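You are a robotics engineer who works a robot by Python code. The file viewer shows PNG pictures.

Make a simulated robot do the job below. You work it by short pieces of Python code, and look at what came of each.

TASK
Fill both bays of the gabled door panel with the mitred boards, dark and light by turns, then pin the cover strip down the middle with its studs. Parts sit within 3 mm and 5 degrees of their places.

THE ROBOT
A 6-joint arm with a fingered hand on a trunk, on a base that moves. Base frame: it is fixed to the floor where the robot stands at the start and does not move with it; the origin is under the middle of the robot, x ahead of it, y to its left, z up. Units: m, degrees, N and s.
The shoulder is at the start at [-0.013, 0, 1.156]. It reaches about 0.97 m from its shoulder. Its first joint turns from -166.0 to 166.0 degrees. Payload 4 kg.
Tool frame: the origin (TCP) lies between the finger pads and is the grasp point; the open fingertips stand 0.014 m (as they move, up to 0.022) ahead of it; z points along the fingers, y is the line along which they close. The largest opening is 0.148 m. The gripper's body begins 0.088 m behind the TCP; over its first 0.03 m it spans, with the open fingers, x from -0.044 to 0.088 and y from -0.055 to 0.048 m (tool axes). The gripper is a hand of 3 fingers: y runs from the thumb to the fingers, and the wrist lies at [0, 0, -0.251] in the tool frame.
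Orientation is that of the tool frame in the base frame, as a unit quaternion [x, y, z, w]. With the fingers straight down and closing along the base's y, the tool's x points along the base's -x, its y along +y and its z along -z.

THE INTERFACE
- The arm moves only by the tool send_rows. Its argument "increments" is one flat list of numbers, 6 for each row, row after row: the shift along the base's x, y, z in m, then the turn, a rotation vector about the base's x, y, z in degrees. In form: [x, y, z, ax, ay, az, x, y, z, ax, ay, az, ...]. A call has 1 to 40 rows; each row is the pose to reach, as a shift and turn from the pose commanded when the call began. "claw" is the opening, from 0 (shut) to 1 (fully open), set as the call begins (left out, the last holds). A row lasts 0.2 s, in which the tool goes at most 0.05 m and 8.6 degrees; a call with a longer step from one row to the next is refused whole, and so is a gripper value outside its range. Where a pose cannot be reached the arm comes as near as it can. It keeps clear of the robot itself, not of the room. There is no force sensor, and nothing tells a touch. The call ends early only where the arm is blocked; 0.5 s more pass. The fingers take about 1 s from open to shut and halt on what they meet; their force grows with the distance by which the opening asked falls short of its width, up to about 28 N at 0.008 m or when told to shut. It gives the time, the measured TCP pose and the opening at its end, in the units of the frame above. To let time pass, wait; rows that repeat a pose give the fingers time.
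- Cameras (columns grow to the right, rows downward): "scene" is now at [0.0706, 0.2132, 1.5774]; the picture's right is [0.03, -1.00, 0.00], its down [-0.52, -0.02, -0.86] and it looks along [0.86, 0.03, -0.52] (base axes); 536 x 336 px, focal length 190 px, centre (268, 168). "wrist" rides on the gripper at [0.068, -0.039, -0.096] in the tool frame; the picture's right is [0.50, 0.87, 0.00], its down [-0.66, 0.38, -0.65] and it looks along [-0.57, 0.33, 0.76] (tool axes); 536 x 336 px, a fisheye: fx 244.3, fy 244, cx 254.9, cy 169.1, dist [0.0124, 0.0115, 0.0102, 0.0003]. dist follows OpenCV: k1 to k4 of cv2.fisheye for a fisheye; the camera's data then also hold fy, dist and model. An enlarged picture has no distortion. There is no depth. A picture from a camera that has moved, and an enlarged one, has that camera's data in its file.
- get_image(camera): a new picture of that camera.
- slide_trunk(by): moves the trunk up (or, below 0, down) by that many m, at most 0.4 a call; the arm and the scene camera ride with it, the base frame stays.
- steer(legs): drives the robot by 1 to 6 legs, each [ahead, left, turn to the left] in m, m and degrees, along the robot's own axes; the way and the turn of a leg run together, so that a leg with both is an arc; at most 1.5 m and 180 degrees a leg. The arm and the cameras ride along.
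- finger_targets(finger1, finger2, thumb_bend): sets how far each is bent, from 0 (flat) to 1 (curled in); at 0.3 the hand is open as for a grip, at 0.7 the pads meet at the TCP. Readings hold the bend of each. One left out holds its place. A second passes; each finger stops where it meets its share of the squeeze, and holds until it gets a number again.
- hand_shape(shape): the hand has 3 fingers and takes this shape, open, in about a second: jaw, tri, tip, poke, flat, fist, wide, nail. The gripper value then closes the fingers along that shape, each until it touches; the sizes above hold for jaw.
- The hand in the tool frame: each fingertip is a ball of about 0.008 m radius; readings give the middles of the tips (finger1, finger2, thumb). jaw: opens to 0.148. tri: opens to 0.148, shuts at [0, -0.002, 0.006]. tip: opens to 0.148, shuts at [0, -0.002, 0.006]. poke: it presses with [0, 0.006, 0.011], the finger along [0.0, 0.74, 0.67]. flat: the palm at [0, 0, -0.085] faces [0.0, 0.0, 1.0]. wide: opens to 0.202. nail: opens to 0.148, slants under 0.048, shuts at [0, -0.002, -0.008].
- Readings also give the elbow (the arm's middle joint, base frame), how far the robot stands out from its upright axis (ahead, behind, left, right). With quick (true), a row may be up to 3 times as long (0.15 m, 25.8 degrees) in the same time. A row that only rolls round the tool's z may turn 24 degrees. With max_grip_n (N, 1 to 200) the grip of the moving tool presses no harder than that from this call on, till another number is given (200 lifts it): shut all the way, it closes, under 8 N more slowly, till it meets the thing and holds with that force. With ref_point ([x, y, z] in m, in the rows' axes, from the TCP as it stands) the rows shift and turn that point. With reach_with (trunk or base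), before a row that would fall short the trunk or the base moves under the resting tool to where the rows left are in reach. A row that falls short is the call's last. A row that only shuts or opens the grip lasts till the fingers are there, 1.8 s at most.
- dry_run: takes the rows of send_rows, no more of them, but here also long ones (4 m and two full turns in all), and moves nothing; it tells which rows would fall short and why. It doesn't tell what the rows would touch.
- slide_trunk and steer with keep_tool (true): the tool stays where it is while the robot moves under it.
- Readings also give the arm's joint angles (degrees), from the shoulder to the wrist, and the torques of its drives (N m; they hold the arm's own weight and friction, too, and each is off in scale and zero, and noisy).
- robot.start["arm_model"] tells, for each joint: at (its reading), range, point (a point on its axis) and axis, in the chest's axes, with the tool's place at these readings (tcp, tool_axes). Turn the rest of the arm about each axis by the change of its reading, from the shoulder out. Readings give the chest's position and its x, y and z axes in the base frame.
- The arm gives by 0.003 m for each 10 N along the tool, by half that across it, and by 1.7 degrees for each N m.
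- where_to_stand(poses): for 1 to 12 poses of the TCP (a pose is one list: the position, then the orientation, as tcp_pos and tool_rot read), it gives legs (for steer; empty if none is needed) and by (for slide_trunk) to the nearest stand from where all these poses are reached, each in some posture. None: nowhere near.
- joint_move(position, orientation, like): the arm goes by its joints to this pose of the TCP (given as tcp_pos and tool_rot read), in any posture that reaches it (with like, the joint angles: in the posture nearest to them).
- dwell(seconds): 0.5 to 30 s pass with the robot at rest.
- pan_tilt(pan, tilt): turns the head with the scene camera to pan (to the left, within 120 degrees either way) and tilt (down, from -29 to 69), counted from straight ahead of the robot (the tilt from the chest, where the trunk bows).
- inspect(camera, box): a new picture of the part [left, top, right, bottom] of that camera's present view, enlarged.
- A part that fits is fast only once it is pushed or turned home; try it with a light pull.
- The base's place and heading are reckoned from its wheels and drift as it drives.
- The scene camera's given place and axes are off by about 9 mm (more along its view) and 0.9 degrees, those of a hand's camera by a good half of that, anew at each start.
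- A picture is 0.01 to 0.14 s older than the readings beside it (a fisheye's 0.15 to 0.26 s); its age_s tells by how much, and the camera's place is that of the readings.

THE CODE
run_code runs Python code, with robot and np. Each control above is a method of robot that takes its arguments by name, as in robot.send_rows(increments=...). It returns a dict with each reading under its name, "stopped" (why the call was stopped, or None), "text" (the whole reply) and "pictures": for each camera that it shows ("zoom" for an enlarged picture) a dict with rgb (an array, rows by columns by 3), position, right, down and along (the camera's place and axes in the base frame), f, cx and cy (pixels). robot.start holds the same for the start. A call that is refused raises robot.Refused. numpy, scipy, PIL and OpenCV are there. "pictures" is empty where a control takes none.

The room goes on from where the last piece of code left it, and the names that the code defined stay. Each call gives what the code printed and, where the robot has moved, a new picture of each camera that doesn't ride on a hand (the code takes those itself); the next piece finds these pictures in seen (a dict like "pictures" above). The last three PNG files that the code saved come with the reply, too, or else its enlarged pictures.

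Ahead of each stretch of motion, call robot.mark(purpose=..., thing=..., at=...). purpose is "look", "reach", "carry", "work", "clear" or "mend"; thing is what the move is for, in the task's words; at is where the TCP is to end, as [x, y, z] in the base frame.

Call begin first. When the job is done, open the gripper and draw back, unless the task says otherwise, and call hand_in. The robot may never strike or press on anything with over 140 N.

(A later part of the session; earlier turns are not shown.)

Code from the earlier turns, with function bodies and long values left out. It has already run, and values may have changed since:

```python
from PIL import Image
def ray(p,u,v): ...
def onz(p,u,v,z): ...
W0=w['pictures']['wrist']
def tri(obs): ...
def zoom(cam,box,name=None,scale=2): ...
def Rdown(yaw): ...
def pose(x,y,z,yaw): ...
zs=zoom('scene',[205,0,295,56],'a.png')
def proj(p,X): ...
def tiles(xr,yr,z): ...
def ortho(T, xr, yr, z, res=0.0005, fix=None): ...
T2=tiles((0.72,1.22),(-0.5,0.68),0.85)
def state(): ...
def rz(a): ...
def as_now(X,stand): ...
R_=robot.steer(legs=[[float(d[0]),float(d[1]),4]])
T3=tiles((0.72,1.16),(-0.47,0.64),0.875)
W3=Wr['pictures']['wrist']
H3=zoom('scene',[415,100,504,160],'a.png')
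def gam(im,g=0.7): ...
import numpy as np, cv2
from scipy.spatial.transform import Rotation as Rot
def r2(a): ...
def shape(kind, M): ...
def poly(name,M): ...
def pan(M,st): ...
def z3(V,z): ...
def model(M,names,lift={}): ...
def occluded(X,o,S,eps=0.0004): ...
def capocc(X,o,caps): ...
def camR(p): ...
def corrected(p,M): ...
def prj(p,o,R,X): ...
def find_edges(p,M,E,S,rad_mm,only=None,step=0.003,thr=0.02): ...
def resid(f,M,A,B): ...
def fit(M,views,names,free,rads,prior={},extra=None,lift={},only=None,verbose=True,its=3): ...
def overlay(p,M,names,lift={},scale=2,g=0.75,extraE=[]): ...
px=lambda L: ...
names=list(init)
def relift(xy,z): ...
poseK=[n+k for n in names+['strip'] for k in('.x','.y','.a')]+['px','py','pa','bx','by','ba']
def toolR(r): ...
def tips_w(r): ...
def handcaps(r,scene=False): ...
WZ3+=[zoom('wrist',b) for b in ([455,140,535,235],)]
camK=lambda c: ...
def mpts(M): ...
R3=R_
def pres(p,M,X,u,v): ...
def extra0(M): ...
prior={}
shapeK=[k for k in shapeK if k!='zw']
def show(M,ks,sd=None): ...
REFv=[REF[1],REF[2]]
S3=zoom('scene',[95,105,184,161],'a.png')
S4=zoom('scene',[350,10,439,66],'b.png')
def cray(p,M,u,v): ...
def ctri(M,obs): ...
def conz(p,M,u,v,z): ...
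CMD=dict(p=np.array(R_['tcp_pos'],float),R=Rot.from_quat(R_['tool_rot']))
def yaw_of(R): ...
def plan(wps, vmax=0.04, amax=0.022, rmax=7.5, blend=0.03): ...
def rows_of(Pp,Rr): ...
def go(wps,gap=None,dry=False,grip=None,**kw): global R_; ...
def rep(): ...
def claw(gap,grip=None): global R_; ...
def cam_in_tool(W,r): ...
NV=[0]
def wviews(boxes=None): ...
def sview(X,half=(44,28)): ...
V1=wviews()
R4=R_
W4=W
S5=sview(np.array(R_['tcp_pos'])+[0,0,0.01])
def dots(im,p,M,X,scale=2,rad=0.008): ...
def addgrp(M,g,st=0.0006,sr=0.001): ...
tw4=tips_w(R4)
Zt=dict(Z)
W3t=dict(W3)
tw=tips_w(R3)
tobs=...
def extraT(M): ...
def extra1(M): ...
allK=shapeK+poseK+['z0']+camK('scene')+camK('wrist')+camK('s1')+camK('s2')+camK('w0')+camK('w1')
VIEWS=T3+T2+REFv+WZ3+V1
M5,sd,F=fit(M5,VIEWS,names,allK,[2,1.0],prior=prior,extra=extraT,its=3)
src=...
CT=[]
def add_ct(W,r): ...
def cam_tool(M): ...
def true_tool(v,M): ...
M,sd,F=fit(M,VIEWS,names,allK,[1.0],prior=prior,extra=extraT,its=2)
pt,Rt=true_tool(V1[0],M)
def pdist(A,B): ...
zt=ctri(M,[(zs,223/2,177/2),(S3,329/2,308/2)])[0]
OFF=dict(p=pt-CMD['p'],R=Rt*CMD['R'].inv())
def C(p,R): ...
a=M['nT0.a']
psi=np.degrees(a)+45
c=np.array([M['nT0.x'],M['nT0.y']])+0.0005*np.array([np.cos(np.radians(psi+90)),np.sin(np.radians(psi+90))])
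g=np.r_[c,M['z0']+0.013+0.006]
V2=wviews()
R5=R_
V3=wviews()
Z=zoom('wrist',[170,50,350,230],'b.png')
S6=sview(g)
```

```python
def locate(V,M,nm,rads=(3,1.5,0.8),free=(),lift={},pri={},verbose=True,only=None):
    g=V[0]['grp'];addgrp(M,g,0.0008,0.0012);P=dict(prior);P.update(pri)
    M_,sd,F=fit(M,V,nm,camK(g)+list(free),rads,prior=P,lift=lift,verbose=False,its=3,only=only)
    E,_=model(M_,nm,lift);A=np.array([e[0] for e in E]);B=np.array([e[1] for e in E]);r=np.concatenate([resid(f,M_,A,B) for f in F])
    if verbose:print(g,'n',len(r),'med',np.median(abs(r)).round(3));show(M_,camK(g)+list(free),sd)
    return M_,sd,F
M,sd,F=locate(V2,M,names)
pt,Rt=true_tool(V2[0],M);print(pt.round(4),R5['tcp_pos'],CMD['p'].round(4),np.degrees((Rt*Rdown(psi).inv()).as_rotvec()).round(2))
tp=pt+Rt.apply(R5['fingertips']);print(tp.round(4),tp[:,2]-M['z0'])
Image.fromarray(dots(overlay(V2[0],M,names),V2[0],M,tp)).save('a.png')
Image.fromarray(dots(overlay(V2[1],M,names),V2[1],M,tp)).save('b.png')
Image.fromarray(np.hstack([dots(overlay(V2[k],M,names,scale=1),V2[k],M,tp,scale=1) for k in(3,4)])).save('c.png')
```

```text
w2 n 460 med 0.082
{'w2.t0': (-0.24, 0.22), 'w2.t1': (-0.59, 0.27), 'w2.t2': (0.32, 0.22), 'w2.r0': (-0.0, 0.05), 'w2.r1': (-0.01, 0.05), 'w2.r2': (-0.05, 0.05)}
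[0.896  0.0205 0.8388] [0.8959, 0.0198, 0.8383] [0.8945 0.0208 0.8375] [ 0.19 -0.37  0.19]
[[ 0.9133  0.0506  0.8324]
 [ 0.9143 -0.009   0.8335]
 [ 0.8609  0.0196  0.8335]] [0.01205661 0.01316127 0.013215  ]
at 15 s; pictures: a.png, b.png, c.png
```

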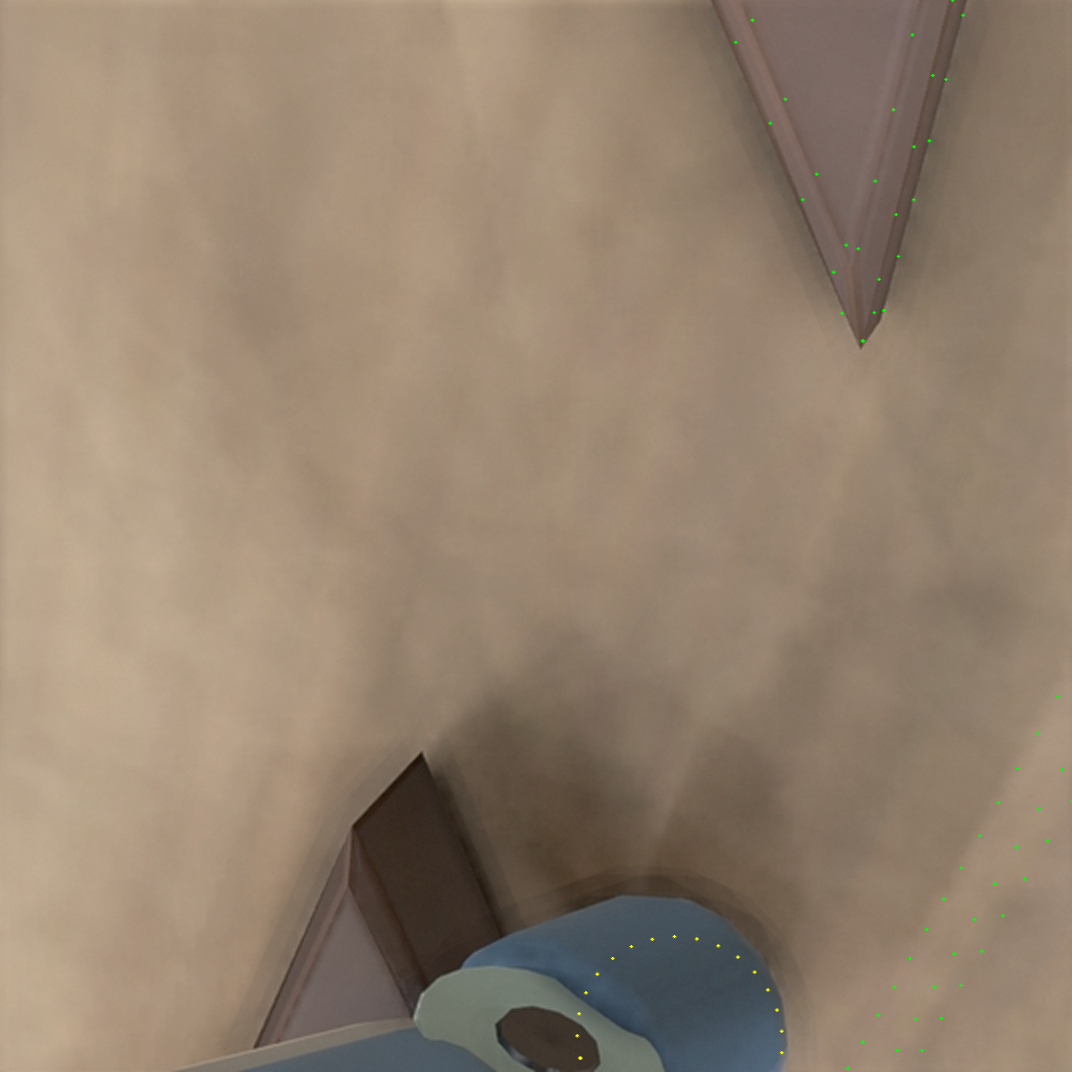

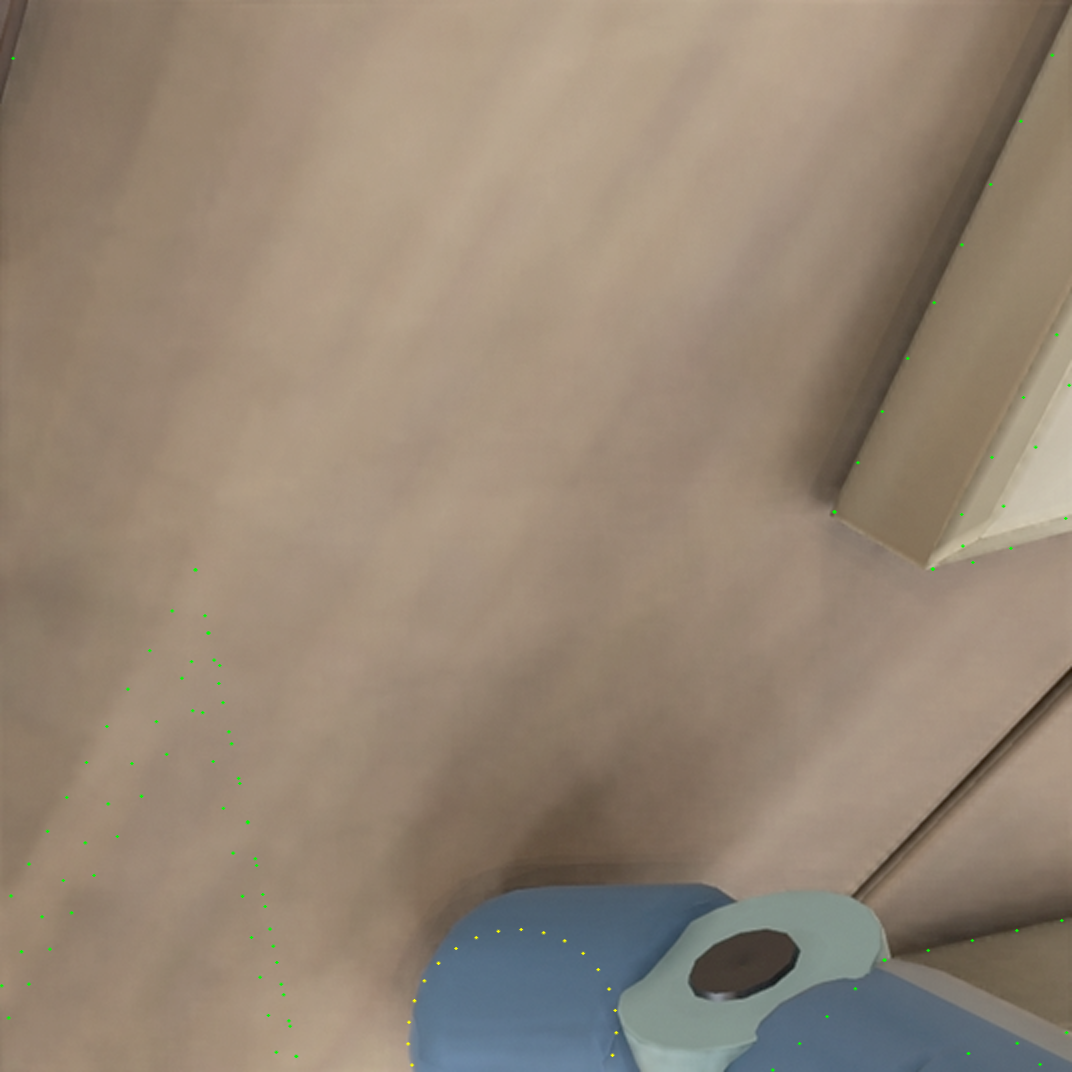

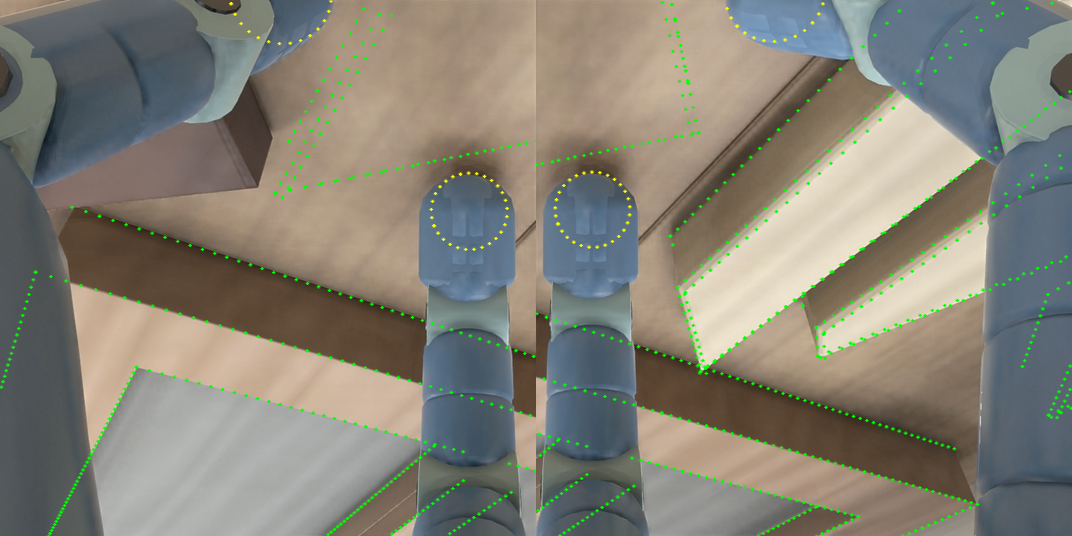

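```python
M,sd,F=locate(V3,M,[n for n in names if n!='nT0'])
Vv=np.array([conz(S6,M,u/2,v/2,M['z0']+M['tb'])[:2] for u,v in[(683,338),(855,404),(614,496)]]);print(Vv)
def reinit(M,n,Pn,a0=None,span=180):
    best=None;a0=M[n+'.a'] if a0 is None else a0
    for a in np.radians(np.arange(-span,span,0.25))+a0:
        M.update({n+'.a':a,n+'.x':0,n+'.y':0});V=poly(n,M);t=Pn.mean(0)-V.mean(0)
        e=np.linalg.norm((V+t)[:,None]-Pn[None],axis=2).min(1).mean()
        if best is None or e<best[0]-1e-6:best=(e,a,t)
    M.update({n+'.a':best[1],n+'.x':best[2][0],n+'.y':best[2][1]});print(n,round(best[0]*1000,1),np.degrees(best[1]).round(1),best[2].round(4))
Mold=dict(M)
reinit(M,'nT0',Vv)
pk=lambda n:[n+'.x',n+'.y',n+'.a']
def sviews(L):
    NV[0]+=1
    for z in L: z['grp']='c%d'%NV[0];z['cam']='scene';z['caps']=handcaps(R_,True)
    return L
Tn=sviews(tiles((0.74,1.13),(-0.45,0.62),0.835))
M,sd,F=locate(Tn,M,names,free=pk('nT0'))
M,sd,F=locate(V3,M,names,free=pk('nT0'),pri={k:(M[k],0.0004 if k[-1]!='a' else 0.005) for k in pk('nT0')})
def fixf(M):
    def f(p):
        o,R=corrected(p,M);q=dict(p);q.update(position=o,right=R[:,0],down=R[:,1],along=R[:,2]);return q
    return f
def topview(T,M,xr,yr,z,res,nm=(),lift={},g=0.8):
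    im=gam(ortho(T,xr,yr,z,res,fixf(M)),g).copy()
    for n in nm:
        V=poly(n,M);cv2.polylines(im,[np.int32(np.c_[(yr[1]-V[:,1])/res,(xr[1]-V[:,0])/res]*16)],True,(0,255,0),1,cv2.LINE_AA,4)
    return im
Image.fromarray(topview(Tn,M,(0.72,1.15),(-0.47,0.65),M['z0']+M['tb'],0.0007,names)).save('o.png')
```

```text
w3 n 446 med 0.084
{'w3.t0': (-0.1, 0.21), 'w3.t1': (-0.48, 0.26), 'w3.t2': (0.34, 0.2), 'w3.r0': (-0.0, 0.05), 'w3.r1': (-0.04, 0.05), 'w3.r2': (-0.04, 0.05)}
[[ 0.87259696 -0.02231381]
 [ 0.82537809 -0.06015329]
 [ 0.83396878  0.02555677]]
nT0 0.3 -140.8 [ 0.8474 -0.0193]
c4 n 2399 med 0.108
{'c4.t0': (-0.16, 0.41), 'c4.t1': (0.17, 0.5), 'c4.t2': (-0.12, 0.32), 'c4.r0': (-0.01, 0.03), 'c4.r1': (-0.01, 0.03), 'c4.r2': (-0.01, 0.02), 'nT0.x': (847.97, 0.23), 'nT0.y': (-19.74, 0.43), 'nT0.a': (-140.91, 0.48)}
w3 n 503 med 0.091
{'w3.t0': (-0.08, 0.2), 'w3.t1': (-0.49, 0.26), 'w3.t2': (0.32, 0.19), 'w3.r0': (-0.01, 0.05), 'w3.r1': (-0.04, 0.05), 'w3.r2': (-0.04, 0.05), 'nT0.x': (847.84, 0.27), 'nT0.y': (-19.73, 0.34), 'nT0.a': (-140.87, 0.27)}
at 15 s; pictures: o.png
```

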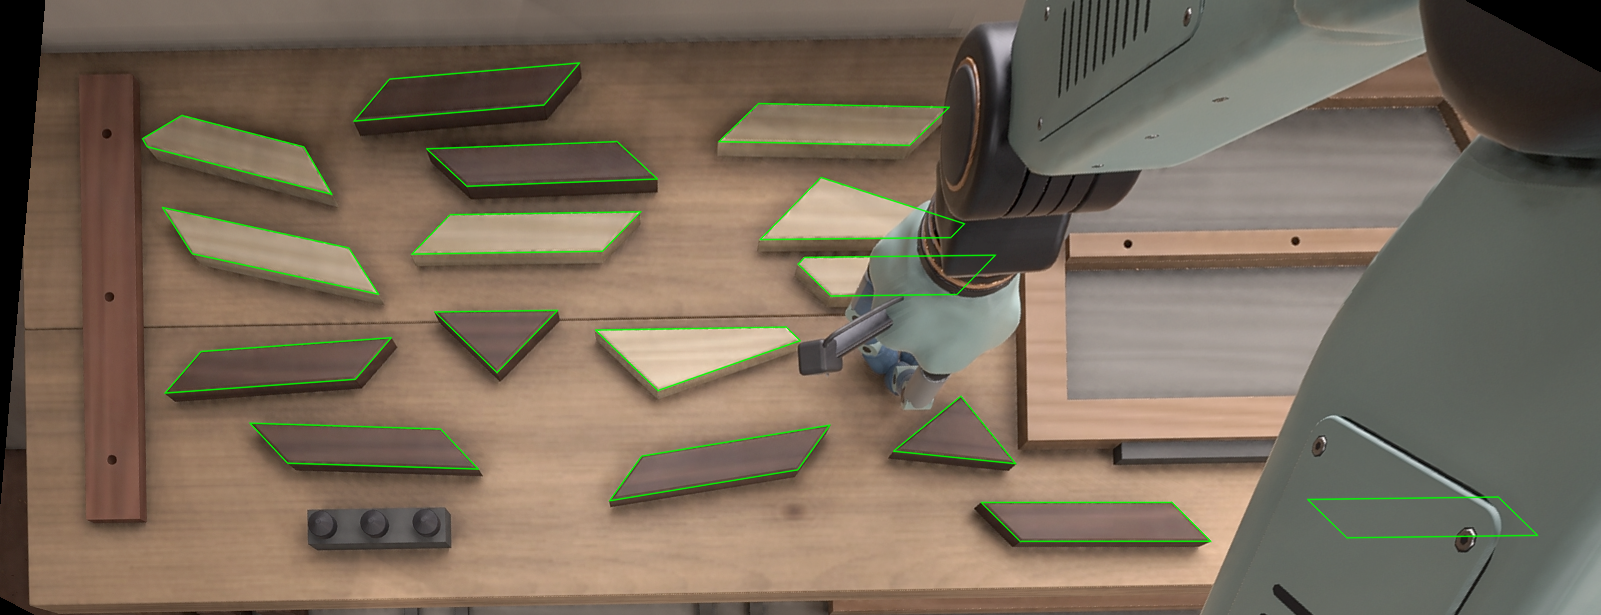

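```python
oc,Rc=cam_tool(M)
def tool_ray(p,u,v):
    q=dict(p);q['cam']='wrist';q['grp']=None;o,R=corrected(q,M);o2,d=cray(q,M,u,v);return oc,Rc@(R.T@d)
for nm,dr,pts in(('f1',[0.866,0.5,0],[(1067,345),(1241,462)]),('th',[0,-1,0],[(521,379),(299,456)])):
    dr=np.array(dr);n=np.cross([0,0,1],dr);n*=np.sign(n@oc)
    for u,v in pts:
        o,d=tool_ray(W4,u/3,v/3);X=o+d*(0.009-o@n)/(d@n);print(nm,round(X@dr,4),round(X[2],4))
print(R4['fingertips'])
```

```text
f1 0.0493 -0.0113
f1 0.0582 -0.0431
Traceback (most recent call last):
  File "code31", line 6, in <module>
    dr=np.array(dr);n=np.cross([0,0,1],dr);n*=np.sign(n@oc)
                                           ^^^^^^^^^^^^^^^^
numpy._core._exceptions._UFuncOutputCastingError: Cannot cast ufunc 'multiply' output from dtype('float64') to dtype('int64') with casting rule 'same_kind'
at 15 s; pictures: none, as the robot has not moved
```

```python
def upd_off(V,show_=True):
    pt,Rt=true_tool(V[0],M);OFF['p']=pt-CMD['p'];OFF['R']=Rt*CMD['R'].inv()
    if show_:print('true',pt.round(4),'off',(OFF['p']*1000).round(1),np.degrees(OFF['R'].as_rotvec()).round(2))
    return pt,Rt
pt,Rt=upd_off(V3)
OFF['R']=Rot.from_rotvec(np.radians([0,0,0.1]));OFF['p']=np.array([0.0005,0,0.0014])
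a=M['nT0.a'];psi=np.degrees(a)+45
c=np.array([M['nT0.x'],M['nT0.y']])+0.0005*np.array([np.cos(np.radians(psi+90)),np.sin(np.radians(psi+90))])
g=np.r_[c,M['z0']+0.0135+0.006]
robot.mark(purpose="mend",thing="dark triangular board for the near bay",at=list(map(float,g)))
go([C(pt+[0,0,0.03],Rdown(-90)),C(g+[0,0,0.03],Rdown(psi)),C(g,Rdown(psi))],gap=0.052,vmax=0.025,amax=0.012,blend=0.012)
V4=wviews();R7=R_;add_ct(V4[0],R_)
M,sd,F=locate(V4,M,names,free=pk('nT0'))
pt,Rt=upd_off(V4);tp=pt+Rt.apply(R_['fingertips']);print(((pt-g)*1000).round(1),((tp[:,2]-M['z0'])*1000).round(1))
def wpic(V,nm,lift={},box=[150,30,370,250],name='b.png',extraE=[]):
    Z=zoom('wrist',box);Z['cam']='wrist';Z['grp']=V[0]['grp'];Image.fromarray(overlay(Z,M,nm,lift,extraE=extraE)).save(name);return Z
Z=wpic(V4,names)
```

```text
true [0.896  0.0205 0.8387] off [ 1.6 -0.3  1.2] [-0.02 -0.16  0.21]
t 16.9 tcp [0.8467, -0.018, 0.8395] err [-1.1  1.8  1.1] [ 0.15 -0.17 -0.04] gap 0.0528 tips [[0.029, 0.0164, 0.0062], [-0.0284, 0.0166, 0.0059], [0.0003, -0.0341, 0.0058]]
w5 n 380 med 0.143
{'w5.t0': (0.87, 0.34), 'w5.t1': (0.4, 0.36), 'w5.t2': (-0.72, 0.29), 'w5.r0': (-0.04, 0.06), 'w5.r1': (0.02, 0.06), 'w5.r2': (0.07, 0.06), 'nT0.x': (847.54, 0.35), 'nT0.y': (-19.26, 0.5), 'nT0.a': (-141.14, 0.54)}
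true [ 0.8474 -0.0179  0.8397] off [-0.4  1.9  1.2] [ 0.   -0.18 -0.07]
[-0.9  1.9 -0.2] [13.2 13.5 13.4]
at 17 s; pictures: scene, b.png
```

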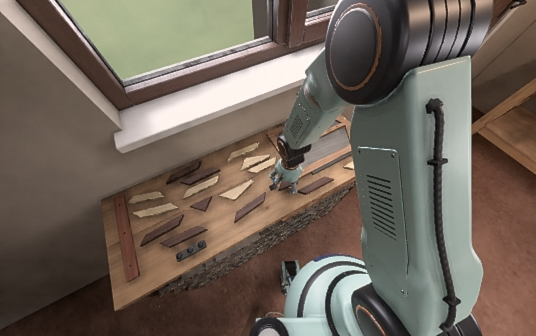

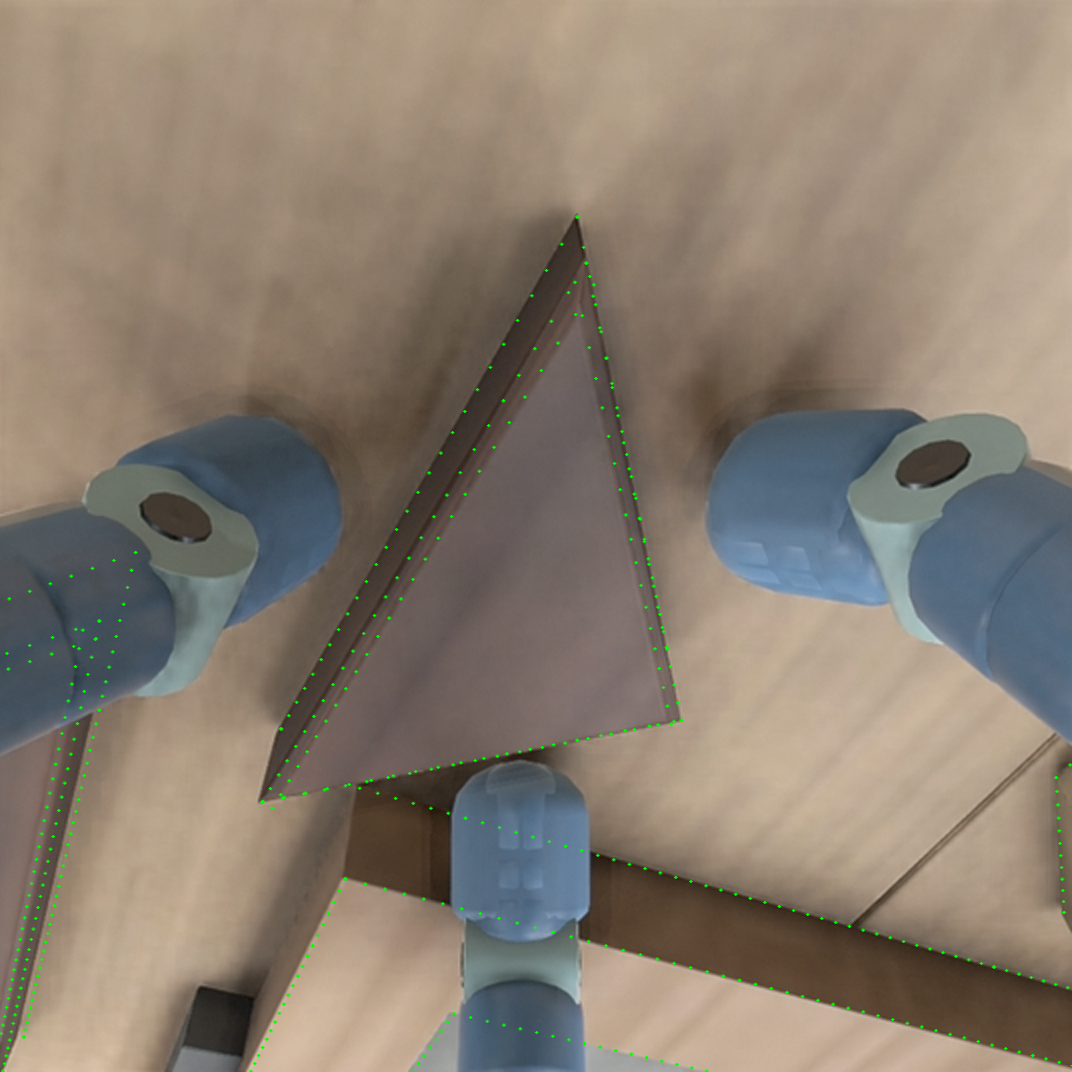

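```python
claw(0,grip=5)
V5=wviews();R8=R_;add_ct(V5[0],R_)
M,sd,F=locate(V5,M,names,free=pk('nT0'))
pt,Rt=upd_off(V5);tp=pt+Rt.apply(R_['fingertips']);print(((pt-g)*1000).round(1),((tp[:,2]-M['z0'])*1000).round(1))
def tipdist(n,tp):
    V=poly(n,M);e=np.roll(V,-1,0)-V;N=np.c_[e[:,1],-e[:,0]];N/=np.linalg.norm(N,axis=1)[:,None]
    return ((tp[:,:2]@N.T-(N*V).sum(1)).max(1)*1000).round(1)
print('tip to side',tipdist('nT0',tp))
Z=wpic(V5,names)
```

```text
t 18.6 tcp [0.8468, -0.0181, 0.8395] err [-1.   1.7  1.1] [ 0.15 -0.17 -0.2 ] gap 0.0336 tips [[0.0206, 0.0121, 0.0051], [-0.0213, 0.0119, 0.0052], [-0.0004, -0.0235, 0.0052]]
w6 n 373 med 0.124
{'w6.t0': (1.06, 0.28), 'w6.t1': (-0.01, 0.35), 'w6.t2': (-0.75, 0.28), 'w6.r0': (0.02, 0.06), 'w6.r1': (0.02, 0.06), 'w6.r2': (0.01, 0.05), 'nT0.x': (848.08, 0.36), 'nT0.y': (-19.72, 0.67), 'nT0.a': (-140.9, 0.6)}
true [ 0.8477 -0.0183  0.8394] off [-0.2  1.5  0.9] [ 0.07 -0.17 -0.24]
[-0.7  1.5 -0.5] [14.  13.8 13.8]
tip to side [5.9 4.3 6.2]
at 19 s; pictures: scene, b.png
```

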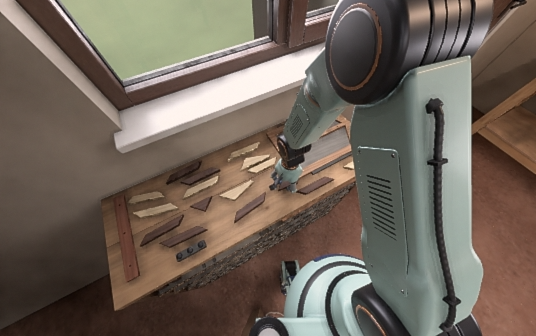

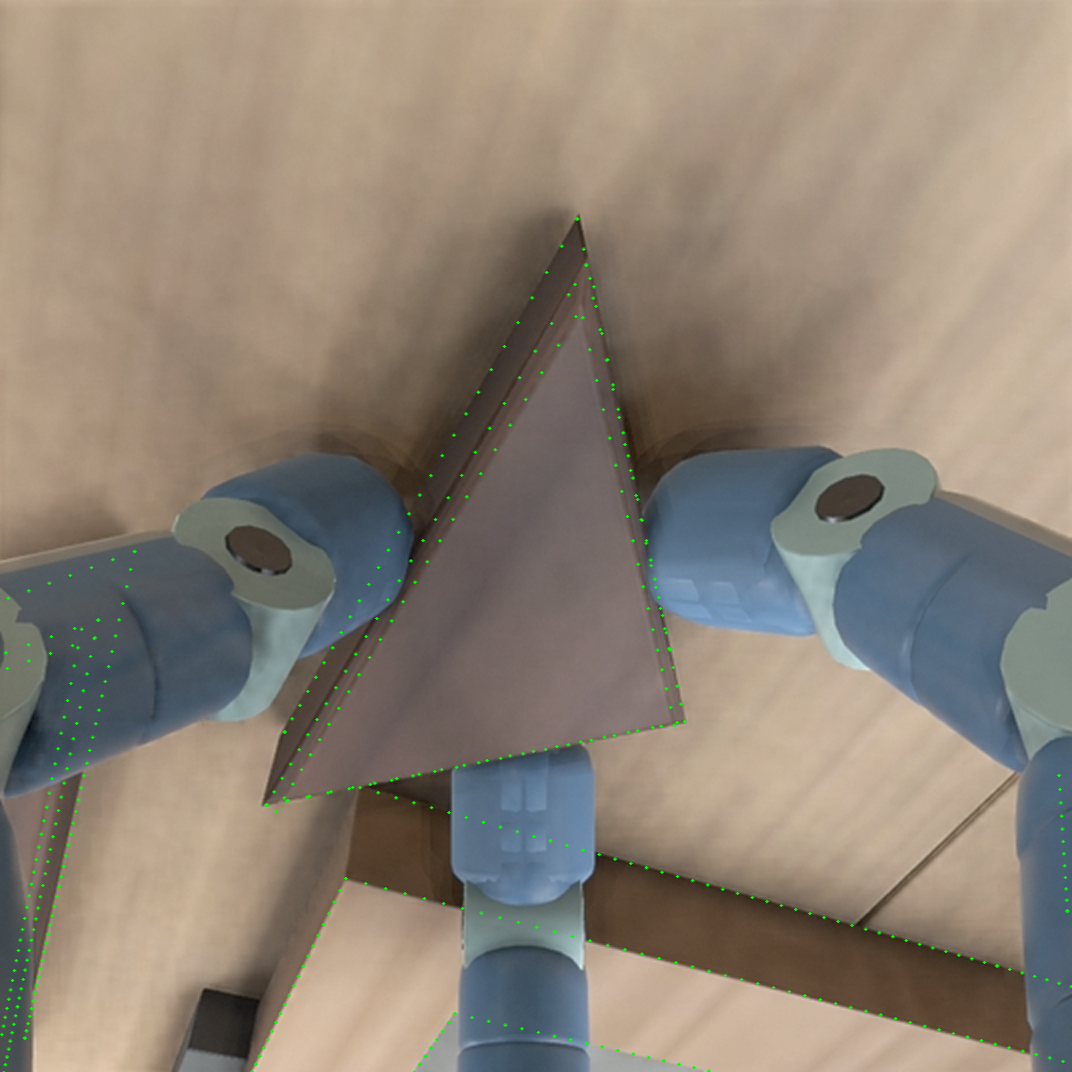

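```python
def tooldots(im,p,r,scale=2):
    o,R=corrected(p,M);Rt_=R@cam_tool(M)[1].T;pt_=o-Rt_@cam_tool(M)[0]
    return dots(im,p,M,pt_+np.array(r['fingertips'])@Rt_.T,scale)
Z=zoom('wrist',[185,100,335,210]);Z['cam']='wrist';Z['grp']=V5[0]['grp']
Image.fromarray(tooldots(overlay(Z,M,names),Z,R_)).save('b.png')
S7=sview(g);Image.fromarray(dots(overlay(S7,M,names),S7,M,tp)).save('a.png')
```

```text
at 19 s; pictures: b.png, a.png
```

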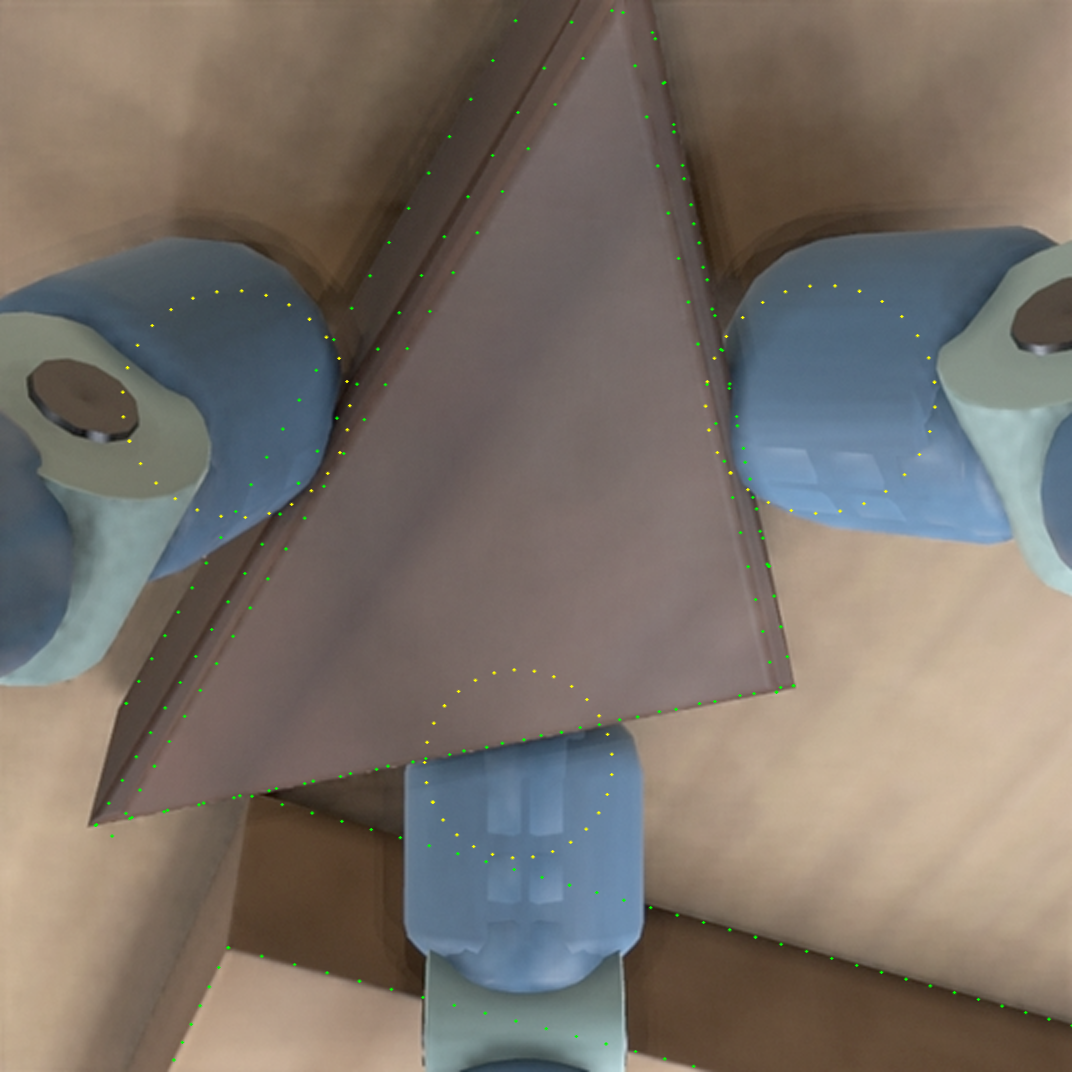

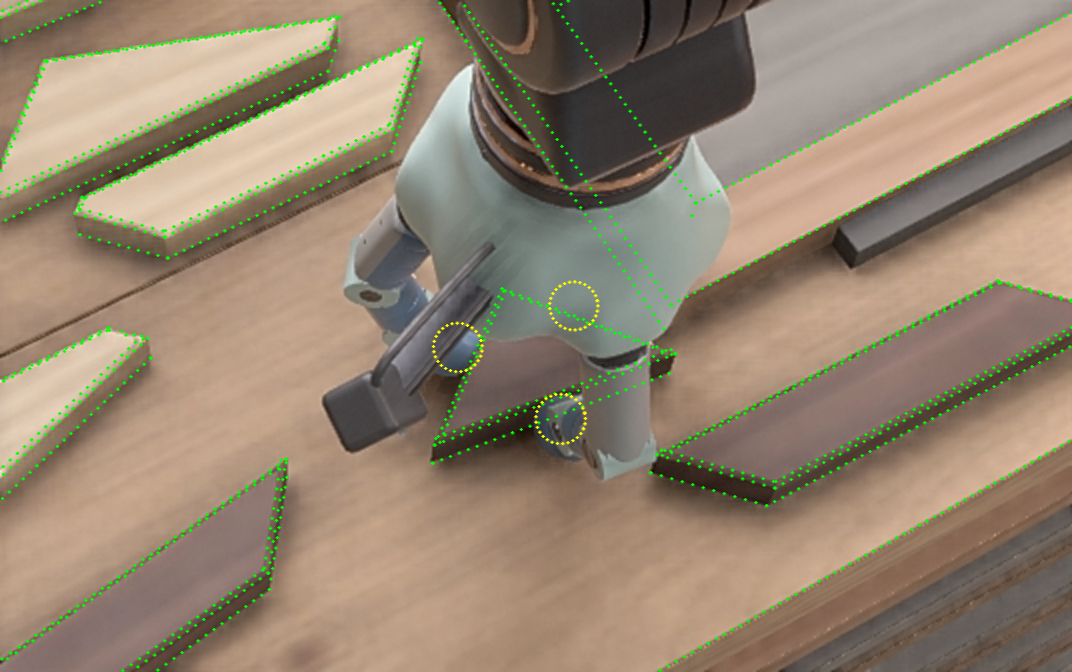

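```python
def nominal(n,M):
    # returns (s,t,angle) of the part's reference point in the panel frame
    w,p,W,a=M['w'],M['p'],M['W'],M['a'];gt=(W-w)/2;gs=0.0004;k=(M['l2']-M['l1'])/W
    sq=((M['l2']-k*gt-0.00044-M['qi'])+(M['l1']+k*gt-0.00044-M['qo']+w))/2
    cz=gs+gt+M['zb'];gap=(sq+gt-cz-5*p)/6
    if n[1]=='T': s,t=np.array([gs,gt])+M['c0']*(1-0.5**.5)
    if n[1]=='Z': s,t=np.array([gs,gt])+(M['za']+M['zb'])/4
    if n[1]=='Q': s,t=sq-0.0475,gt+0.072
    if n[1]=='P': i=SLOT[n];s,t=cz+gap*i+p*(i-0.5)-W/2,W/2
    return s,(t+a)*(1 if n[0]=='f' else -1)
SLOT={n:int(n[2]) for n in names if n[1]=='P'}
def target(n,M,ds=0,dt=0,tw=0):
    # dt: outward; tw: degrees of twist in the direction that frees the ends
    sg=1 if n[0]=='f' else -1;s,t=nominal(n,M)
    return pan(M,[s+ds,t+sg*dt])[0],M['pa']+sg*np.radians(tw)
def bpose(n,M,lift={}):
    z=M['z0']+(M['fl'] if lift.get(n)=='bay' else 0)+M.get(n+'.z',0);gx,gy=M.get(n+'.gx',0),M.get(n+'.gy',0)
    return np.array([M[n+'.x'],M[n+'.y'],z]),Rot.from_rotvec([gy,-gx,0])*Rot.from_euler('z',M[n+'.a'])
def set_bpose(n,M,p,R):
    up=R.apply([0,0,1]);M[n+'.gx'],M[n+'.gy']=-up[0],-up[1];Q=Rot.from_rotvec([-up[1],up[0],0]).inv()*R
    M[n+'.a']=Q.as_rotvec()[2];M[n+'.x'],M[n+'.y']=p[:2];M[n+'.z']=p[2]-M['z0']
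HELD={}
def hold(n,V):
    pt,Rt=true_tool(V[0],M);pb,Rb=bpose(n,M);HELD.update(n=n,p=Rt.inv().apply(pb-pt),R=Rt.inv()*Rb)
    print('in hand',(HELD['p']*1000).round(1),(Rot.from_quat([0,1,0,0])*HELD['R']).as_euler('xyz',degrees=True).round(2))
def tool_for(pb,Rb):
    Rt=Rb*HELD['R'].inv();return pb-Rt.apply(HELD['p']),Rt
def predict_held(V):
    addgrp(M,V[0]['grp'],0.0008,0.0012);pt,Rt=true_tool(V[0],M);set_bpose(HELD['n'],M,pt+Rt.apply(HELD['p']),Rt*HELD['R'])
LIFT={}
def status(n,M):
    sg=1 if n[0]=='f' else -1;c,a=target(n,M);R2=r2(M['pa']);d=R2.T@(np.array([M[n+'.x'],M[n+'.y']])-c)
    V=(poly(n,M)-[M['px'],M['py']])@R2;t=V[:,1]*sg-M['a'];da=(np.degrees(M[n+'.a']-a)+90)%180-90 if n[1]=='P' else (np.degrees(M[n+'.a']-a)+180)%360-180
    z=bpose(n,M,LIFT)[0][2]-M['z0']-M['fl'];gr=R2.T@[M.get(n+'.gx',0),M.get(n+'.gy',0)]
    k=(M['l2']-M['l1'])/M['W']
    s_='%s ds %.2f dt %.2f twist %.2f | gap stile %.2f outer %.2f'%(n,d[0]*1e3,d[1]*sg*1e3,da*sg,t.min()*1e3,(M['W']-t.max())*1e3)
    if n[1] in'TZ':s_+=' bottom %.2f'%(V[:,0].min()*1e3)
    if n[1]=='Q':s_+=' gable %s'%np.round(np.sort((M['l2']-k*t-V[:,0])/np.hypot(1,k)*1e3)[:2],2)
    s_+=' | above floor %.2f slope s %.2f t %.2f'%(z*1e3,np.degrees(gr[0]),np.degrees(gr[1])*sg)
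    for m in LIFT:
        if m!=n and m[0]==n[0] and m in names:
            U=(poly(m,M)-[M['px'],M['py']])@R2;cu=U[:,0]+U[:,1]*sg;cv_=V[:,0]+V[:,1]*sg
            if cu.mean()<cv_.mean(): iu=np.argsort(cu)[-2:];iv=np.argsort(cv_)[:2];sgn=1
            else: iu=np.argsort(cu)[:2];iv=np.argsort(cv_)[-2:];sgn=-1
            iu=iu[np.argsort(U[iu,1]*sg)];iv=iv[np.argsort(V[iv,1]*sg)];gp=sgn*(cv_[iv]-cu[iu])/2**.5*1e3
            if gp.min()<12:s_+=' | to %s (in,out) %s'%(m,gp.round(2))
    print(s_);return d[0],d[1]*sg,da*sg
def measure_held(boxes=None,pic=True):
    n=HELD['n'];V=wviews(boxes);add_ct(V[0],R_);addgrp(M,V[0]['grp'],0.0008,0.0012)
    predict_held(V)
    M.update(locate(V,M,names,rads=(3,1.5),lift=LIFT,only=lambda t:not t.startswith(n),verbose=False)[0]);predict_held(V)
    ks=pk(n)+[n+'.z',n+'.gx',n+'.gy'];pri={k:(M[k],s) for k,s in zip(ks,(0.003,0.003,0.05,0.0007,0.012,0.012))}
    M_,sd,F=locate(V,M,names,rads=(2.5,1.2,0.7),free=ks,lift=LIFT,pri=pri,verbose=False);M.update(M_)
    print('pts',sum(t.startswith(n) for f in F for t in f['tags']),sum(len(f['tags']) for f in F),'sd',[round(sd[k]*s,2) for k,s in zip(ks,(1e3,1e3,57.3,1e3,57.3,57.3))])
    upd_off(V);hold(n,V);st=status(n,M)
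    if pic: wpic(V,names,LIFT,box=[130,10,390,270])
    return V,st
# twist sign check
for n in('fP1','nP1'):
    for tw in(0,1):
        N=dict(M);c,a=target(n,N,tw=tw);N.update({n+'.x':c[0],n+'.y':c[1],n+'.a':a});status(n,N)
n='nT0';hold(n,V5)
c,a=target(n,M,0.0004,0.0004);zs_=M['z0']+M['sh']
ph,Rh=tool_for(np.r_[c,zs_+0.003],Rot.from_euler('z',a));print(ph,yaw_of(Rh))
robot.mark(purpose="carry",thing="dark triangular board into the near bay",at=list(map(float,ph-[0,0,0.008])))
OFF['p']=np.array([0.0003,0.0015,0.0013]);OFF['R']=Rot.from_rotvec(np.radians([0,-0.1,-0.1]))
go([C(pt+[0,0,0.05],Rt),C(ph+[0,0.008,0.02],Rh),C(ph,Rh)],vmax=0.03,amax=0.012,blend=0.02)
V,st=measure_held()
```

```text
fP1 ds 0.00 dt 0.00 twist 0.00 | gap stile 0.32 outer 0.32 | above floor -9.87 slope s 0.00 t 0.00
fP1 ds 0.00 dt 0.00 twist 1.00 | gap stile 0.82 outer 0.82 | above floor -9.87 slope s 0.00 t 0.00
nP1 ds 0.00 dt -0.00 twist -0.00 | gap stile 0.32 outer 0.32 | above floor -9.87 slope s 0.00 t -0.00
nP1 ds 0.00 dt -0.00 twist 1.00 | gap stile 0.82 outer 0.82 | above floor -9.87 slope s 0.00 t -0.00
in hand [-1.4  0.5 19. ] [ -0.06  -0.17 -44.69]
[ 0.94467179 -0.11214913  0.86950715] -44.30917028676145
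t 21.4 tcp [0.944, -0.1119, 0.8702] err [-0.4  1.7  2. ] [-0.03  0.01  0.16] gap 0.0337 tips [[0.0209, 0.0117, 0.0048], [-0.0213, 0.0131, 0.0056], [-0.0004, -0.0235, 0.0052]]
pts 43 606 sd [np.float64(0.65), np.float64(0.52), np.float64(0.61), np.float64(0.64), np.float64(0.66), np.float64(0.65)]
true [ 0.9444 -0.1131  0.8698] off [0.  0.6 1.6] [0.03 0.03 0.06]
in hand [-1.3  0.1 19. ] [-1.000e-02 -1.600e-01 -4.479e+01]
nT0 ds 1.51 dt 1.13 twist -0.06 | gap stile 1.40 outer 32.77 bottom 1.89 | above floor 20.61 slope s -0.05 t 0.09
at 21 s; pictures: scene, b.png
```

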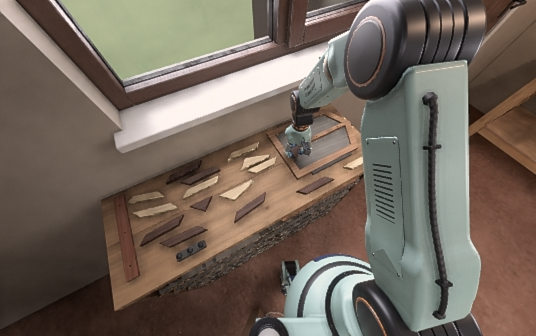

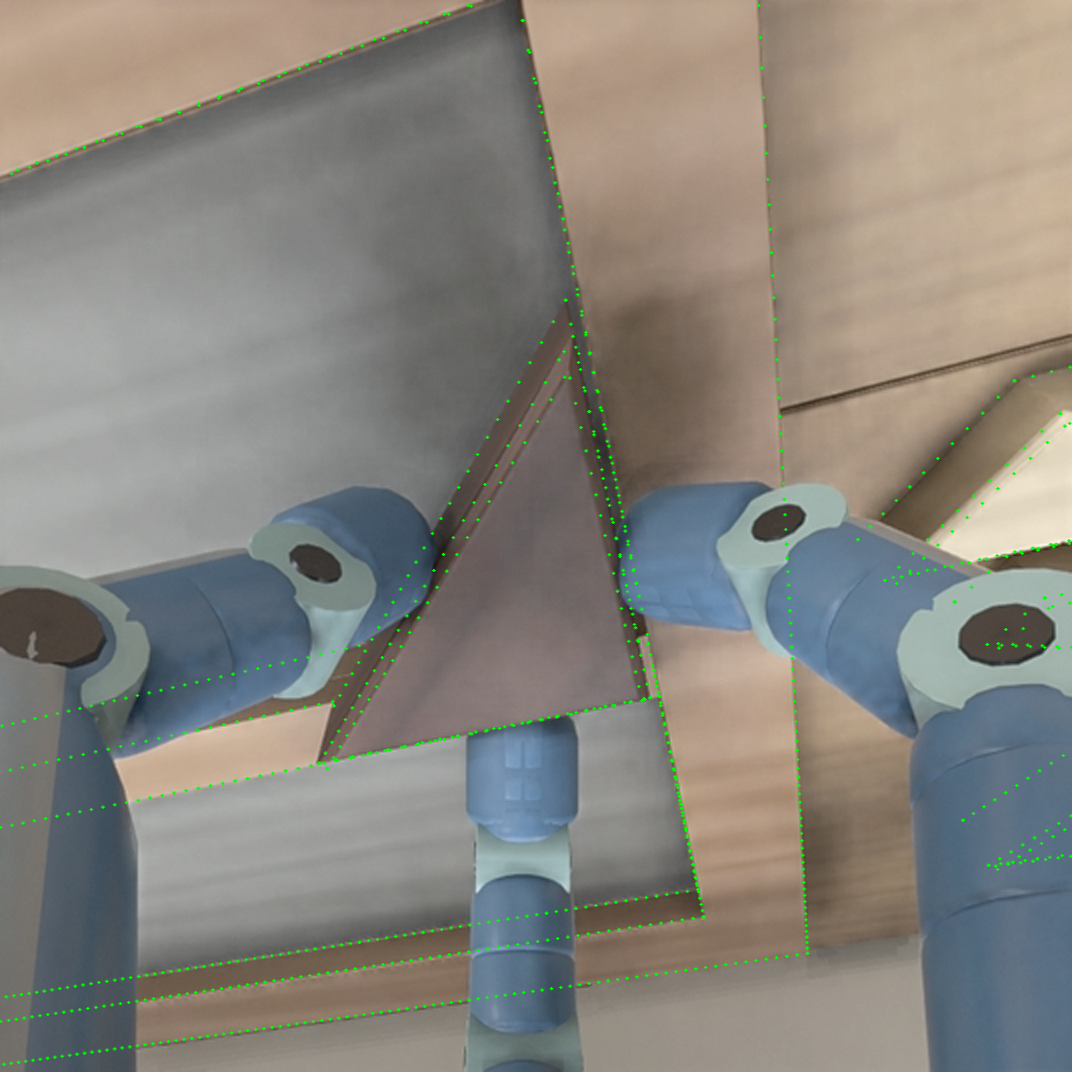

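```python
src=src.replace("max(2,min(60,int(L/step)))","max(2,min(p.get('nmax',60),int(L/p.get('step',step))))");open('lib.py','w').write(src);exec(src)
def wviews(boxes=None):
    NV[0]+=1
    boxes=boxes or [[120,0,260,130],[240,0,380,130],[360,20,500,170],[130,130,270,290],[250,130,390,290],[40,50,170,190]]
    L=[]
    for b in boxes:
        z=zoom('wrist',b);z.update(cam='wrist',grp='w%d'%NV[0],caps=handcaps(R_),step=0.0015,nmax=150,wt=2.5);L.append(z)
    return L
def adjust(ds,dt,tw,zrel,level=True,**kw):
    # move the held part to the given offsets from its place; zrel: its underside above the bay floor
    n=HELD['n'];c,a=target(n,M,ds,dt,tw);pb,Rb=bpose(n,M)
    if n[1]=='P' and abs((M[n+'.a']-a+np.pi)%(2*np.pi)-np.pi)>2:a+=np.pi
    Rn=Rot.from_euler('z',a)
    if not level: Rn=Rot.from_rotvec([M[n+'.gy'],-M[n+'.gx'],0])*Rn
    ph,Rh=tool_for(np.r_[c,M['z0']+M['fl']+zrel],Rn);pc,Rc_=C(ph,Rh);d=pc-CMD['p']
    print('move',(d*1e3).round(2),np.degrees((Rc_*CMD['R'].inv()).as_rotvec()).round(2))
    w=[(CMD['p']+d*[1,1,0.2],Rc_),(pc,Rc_)] if d[2]<-0.003 else [(pc,Rc_)]
    go(w,vmax=0.006,amax=0.004,blend=0.001,**kw)
adjust(0.0003,0.0003,0,0.0125)
V,st=measure_held()
tp=true_tool(V[0],M)[0]+true_tool(V[0],M)[1].apply(R_['fingertips']);print('ball bottoms over stile',((tp[:,2]-0.008-M['z0']-M['sh'])*1e3).round(1))
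```

```text
move [ 0.78  1.25 -8.11] [-0.05 -0.09 -0.06]
t 22.3 tcp [0.9454, -0.1112, 0.8628] err [0.3 1.2 2.7] [ 0.09 -0.05  0.22] gap 0.0337 tips [[0.0209, 0.0117, 0.0048], [-0.0215, 0.0135, 0.0051], [-0.0004, -0.0235, 0.0052]]
pts 90 1236 sd [np.float64(0.4), np.float64(0.24), np.float64(0.23), np.float64(0.47), np.float64(0.61), np.float64(0.49)]
true [ 0.946  -0.1118  0.8629] off [0.8 0.6 2.8] [0.04 0.05 0.07]
in hand [-1.3 -0.  18.7] [ 1.100e-01 -4.000e-02 -4.476e+01]
nT0 ds 0.35 dt -0.45 twist -0.03 | gap stile -0.15 outer 34.35 bottom 0.74 | above floor 13.93 slope s -0.13 t -0.11
ball bottoms over stile [2.6 2.3 2.1]
at 22 s; pictures: scene, b.png
```

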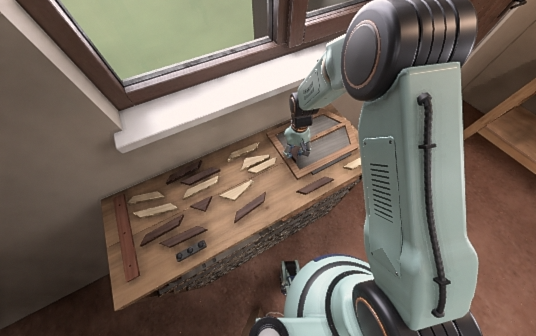

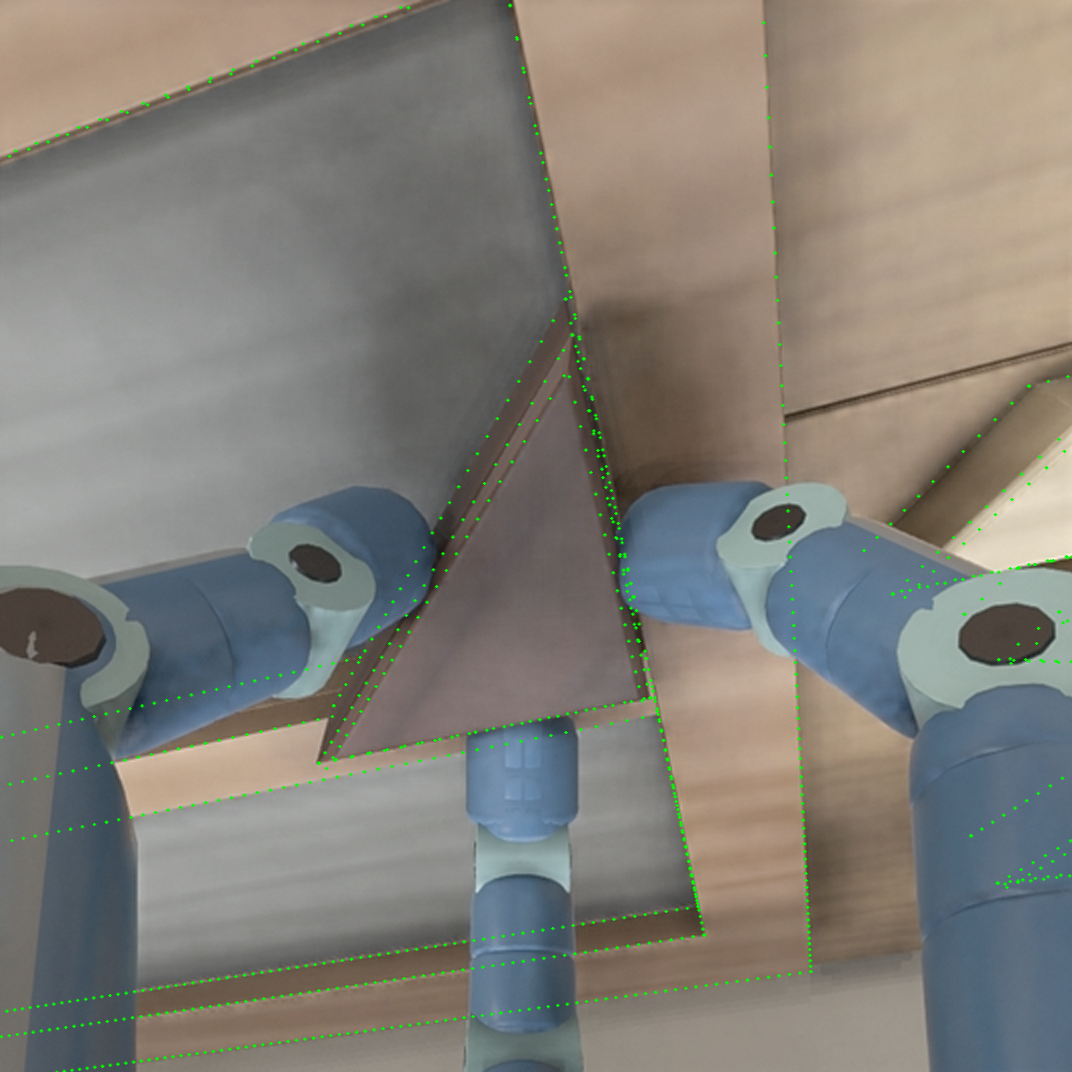

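```python
def measure_placed(ns,pic=True,rads=(3,1.5,0.8),boxes=None,box=[130,10,390,270]):
    V=wviews(boxes);add_ct(V[0],R_);addgrp(M,V[0]['grp'],0.0008,0.0012)
    for n in ns: LIFT[n]='bay';M[n+'.z']=0;M[n+'.gx']=0;M[n+'.gy']=0
    M.update(locate(V,M,names,rads=(3,1.5),lift=LIFT,only=lambda t:t.split(':')[0] not in ns,verbose=False)[0])
    ks=sum([pk(n) for n in ns],[])
    M_,sd,F=locate(V,M,names,rads=rads,free=ks,lift=LIFT,verbose=False);M.update(M_)
    E,_=model(M,names,LIFT);A=np.array([e[0] for e in E]);B=np.array([e[1] for e in E])
    for n in ns:
        r=np.concatenate([resid(f,M,A,B)[[t.startswith(n) for t in f['tags']]] for f in F]);print('pts',len(r),'med',np.median(abs(r)).round(2),'p90',np.percentile(abs(r),90).round(2),end=' ');status(n,M)
    upd_off(V)
    if pic: wpic(V,names,LIFT,box=box)
    return V
robot.mark(purpose="clear",thing="dark triangular board",at=list(map(float,CMD['p'])))
claw(0.044)
V=measure_placed(['nT0'])
S=sview(np.r_[M['nT0.x'],M['nT0.y'],0.84]);Image.fromarray(overlay(S,M,names,LIFT)).save('a.png')
```

```text
t 23.6 tcp [0.9451, -0.1111, 0.8624] err [-0.   1.3  2.3] [ 0.09 -0.05  0.22] gap 0.0443 tips [[0.0246, 0.0146, 0.0049], [-0.0249, 0.0136, 0.0051], [0.0003, -0.0287, 0.0056]]
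pts 31 med 0.02 p90 0.29 nT0 ds -0.58 dt -1.71 twist -0.11 | gap stile -1.47 outer 35.59 bottom -0.21 | above floor -0.00 slope s 0.00 t -0.00
true [ 0.9456 -0.1118  0.862 ] off [0.5 0.6 1.9] [0.04 0.01 0.09]
at 24 s; pictures: scene, b.png, a.png
```

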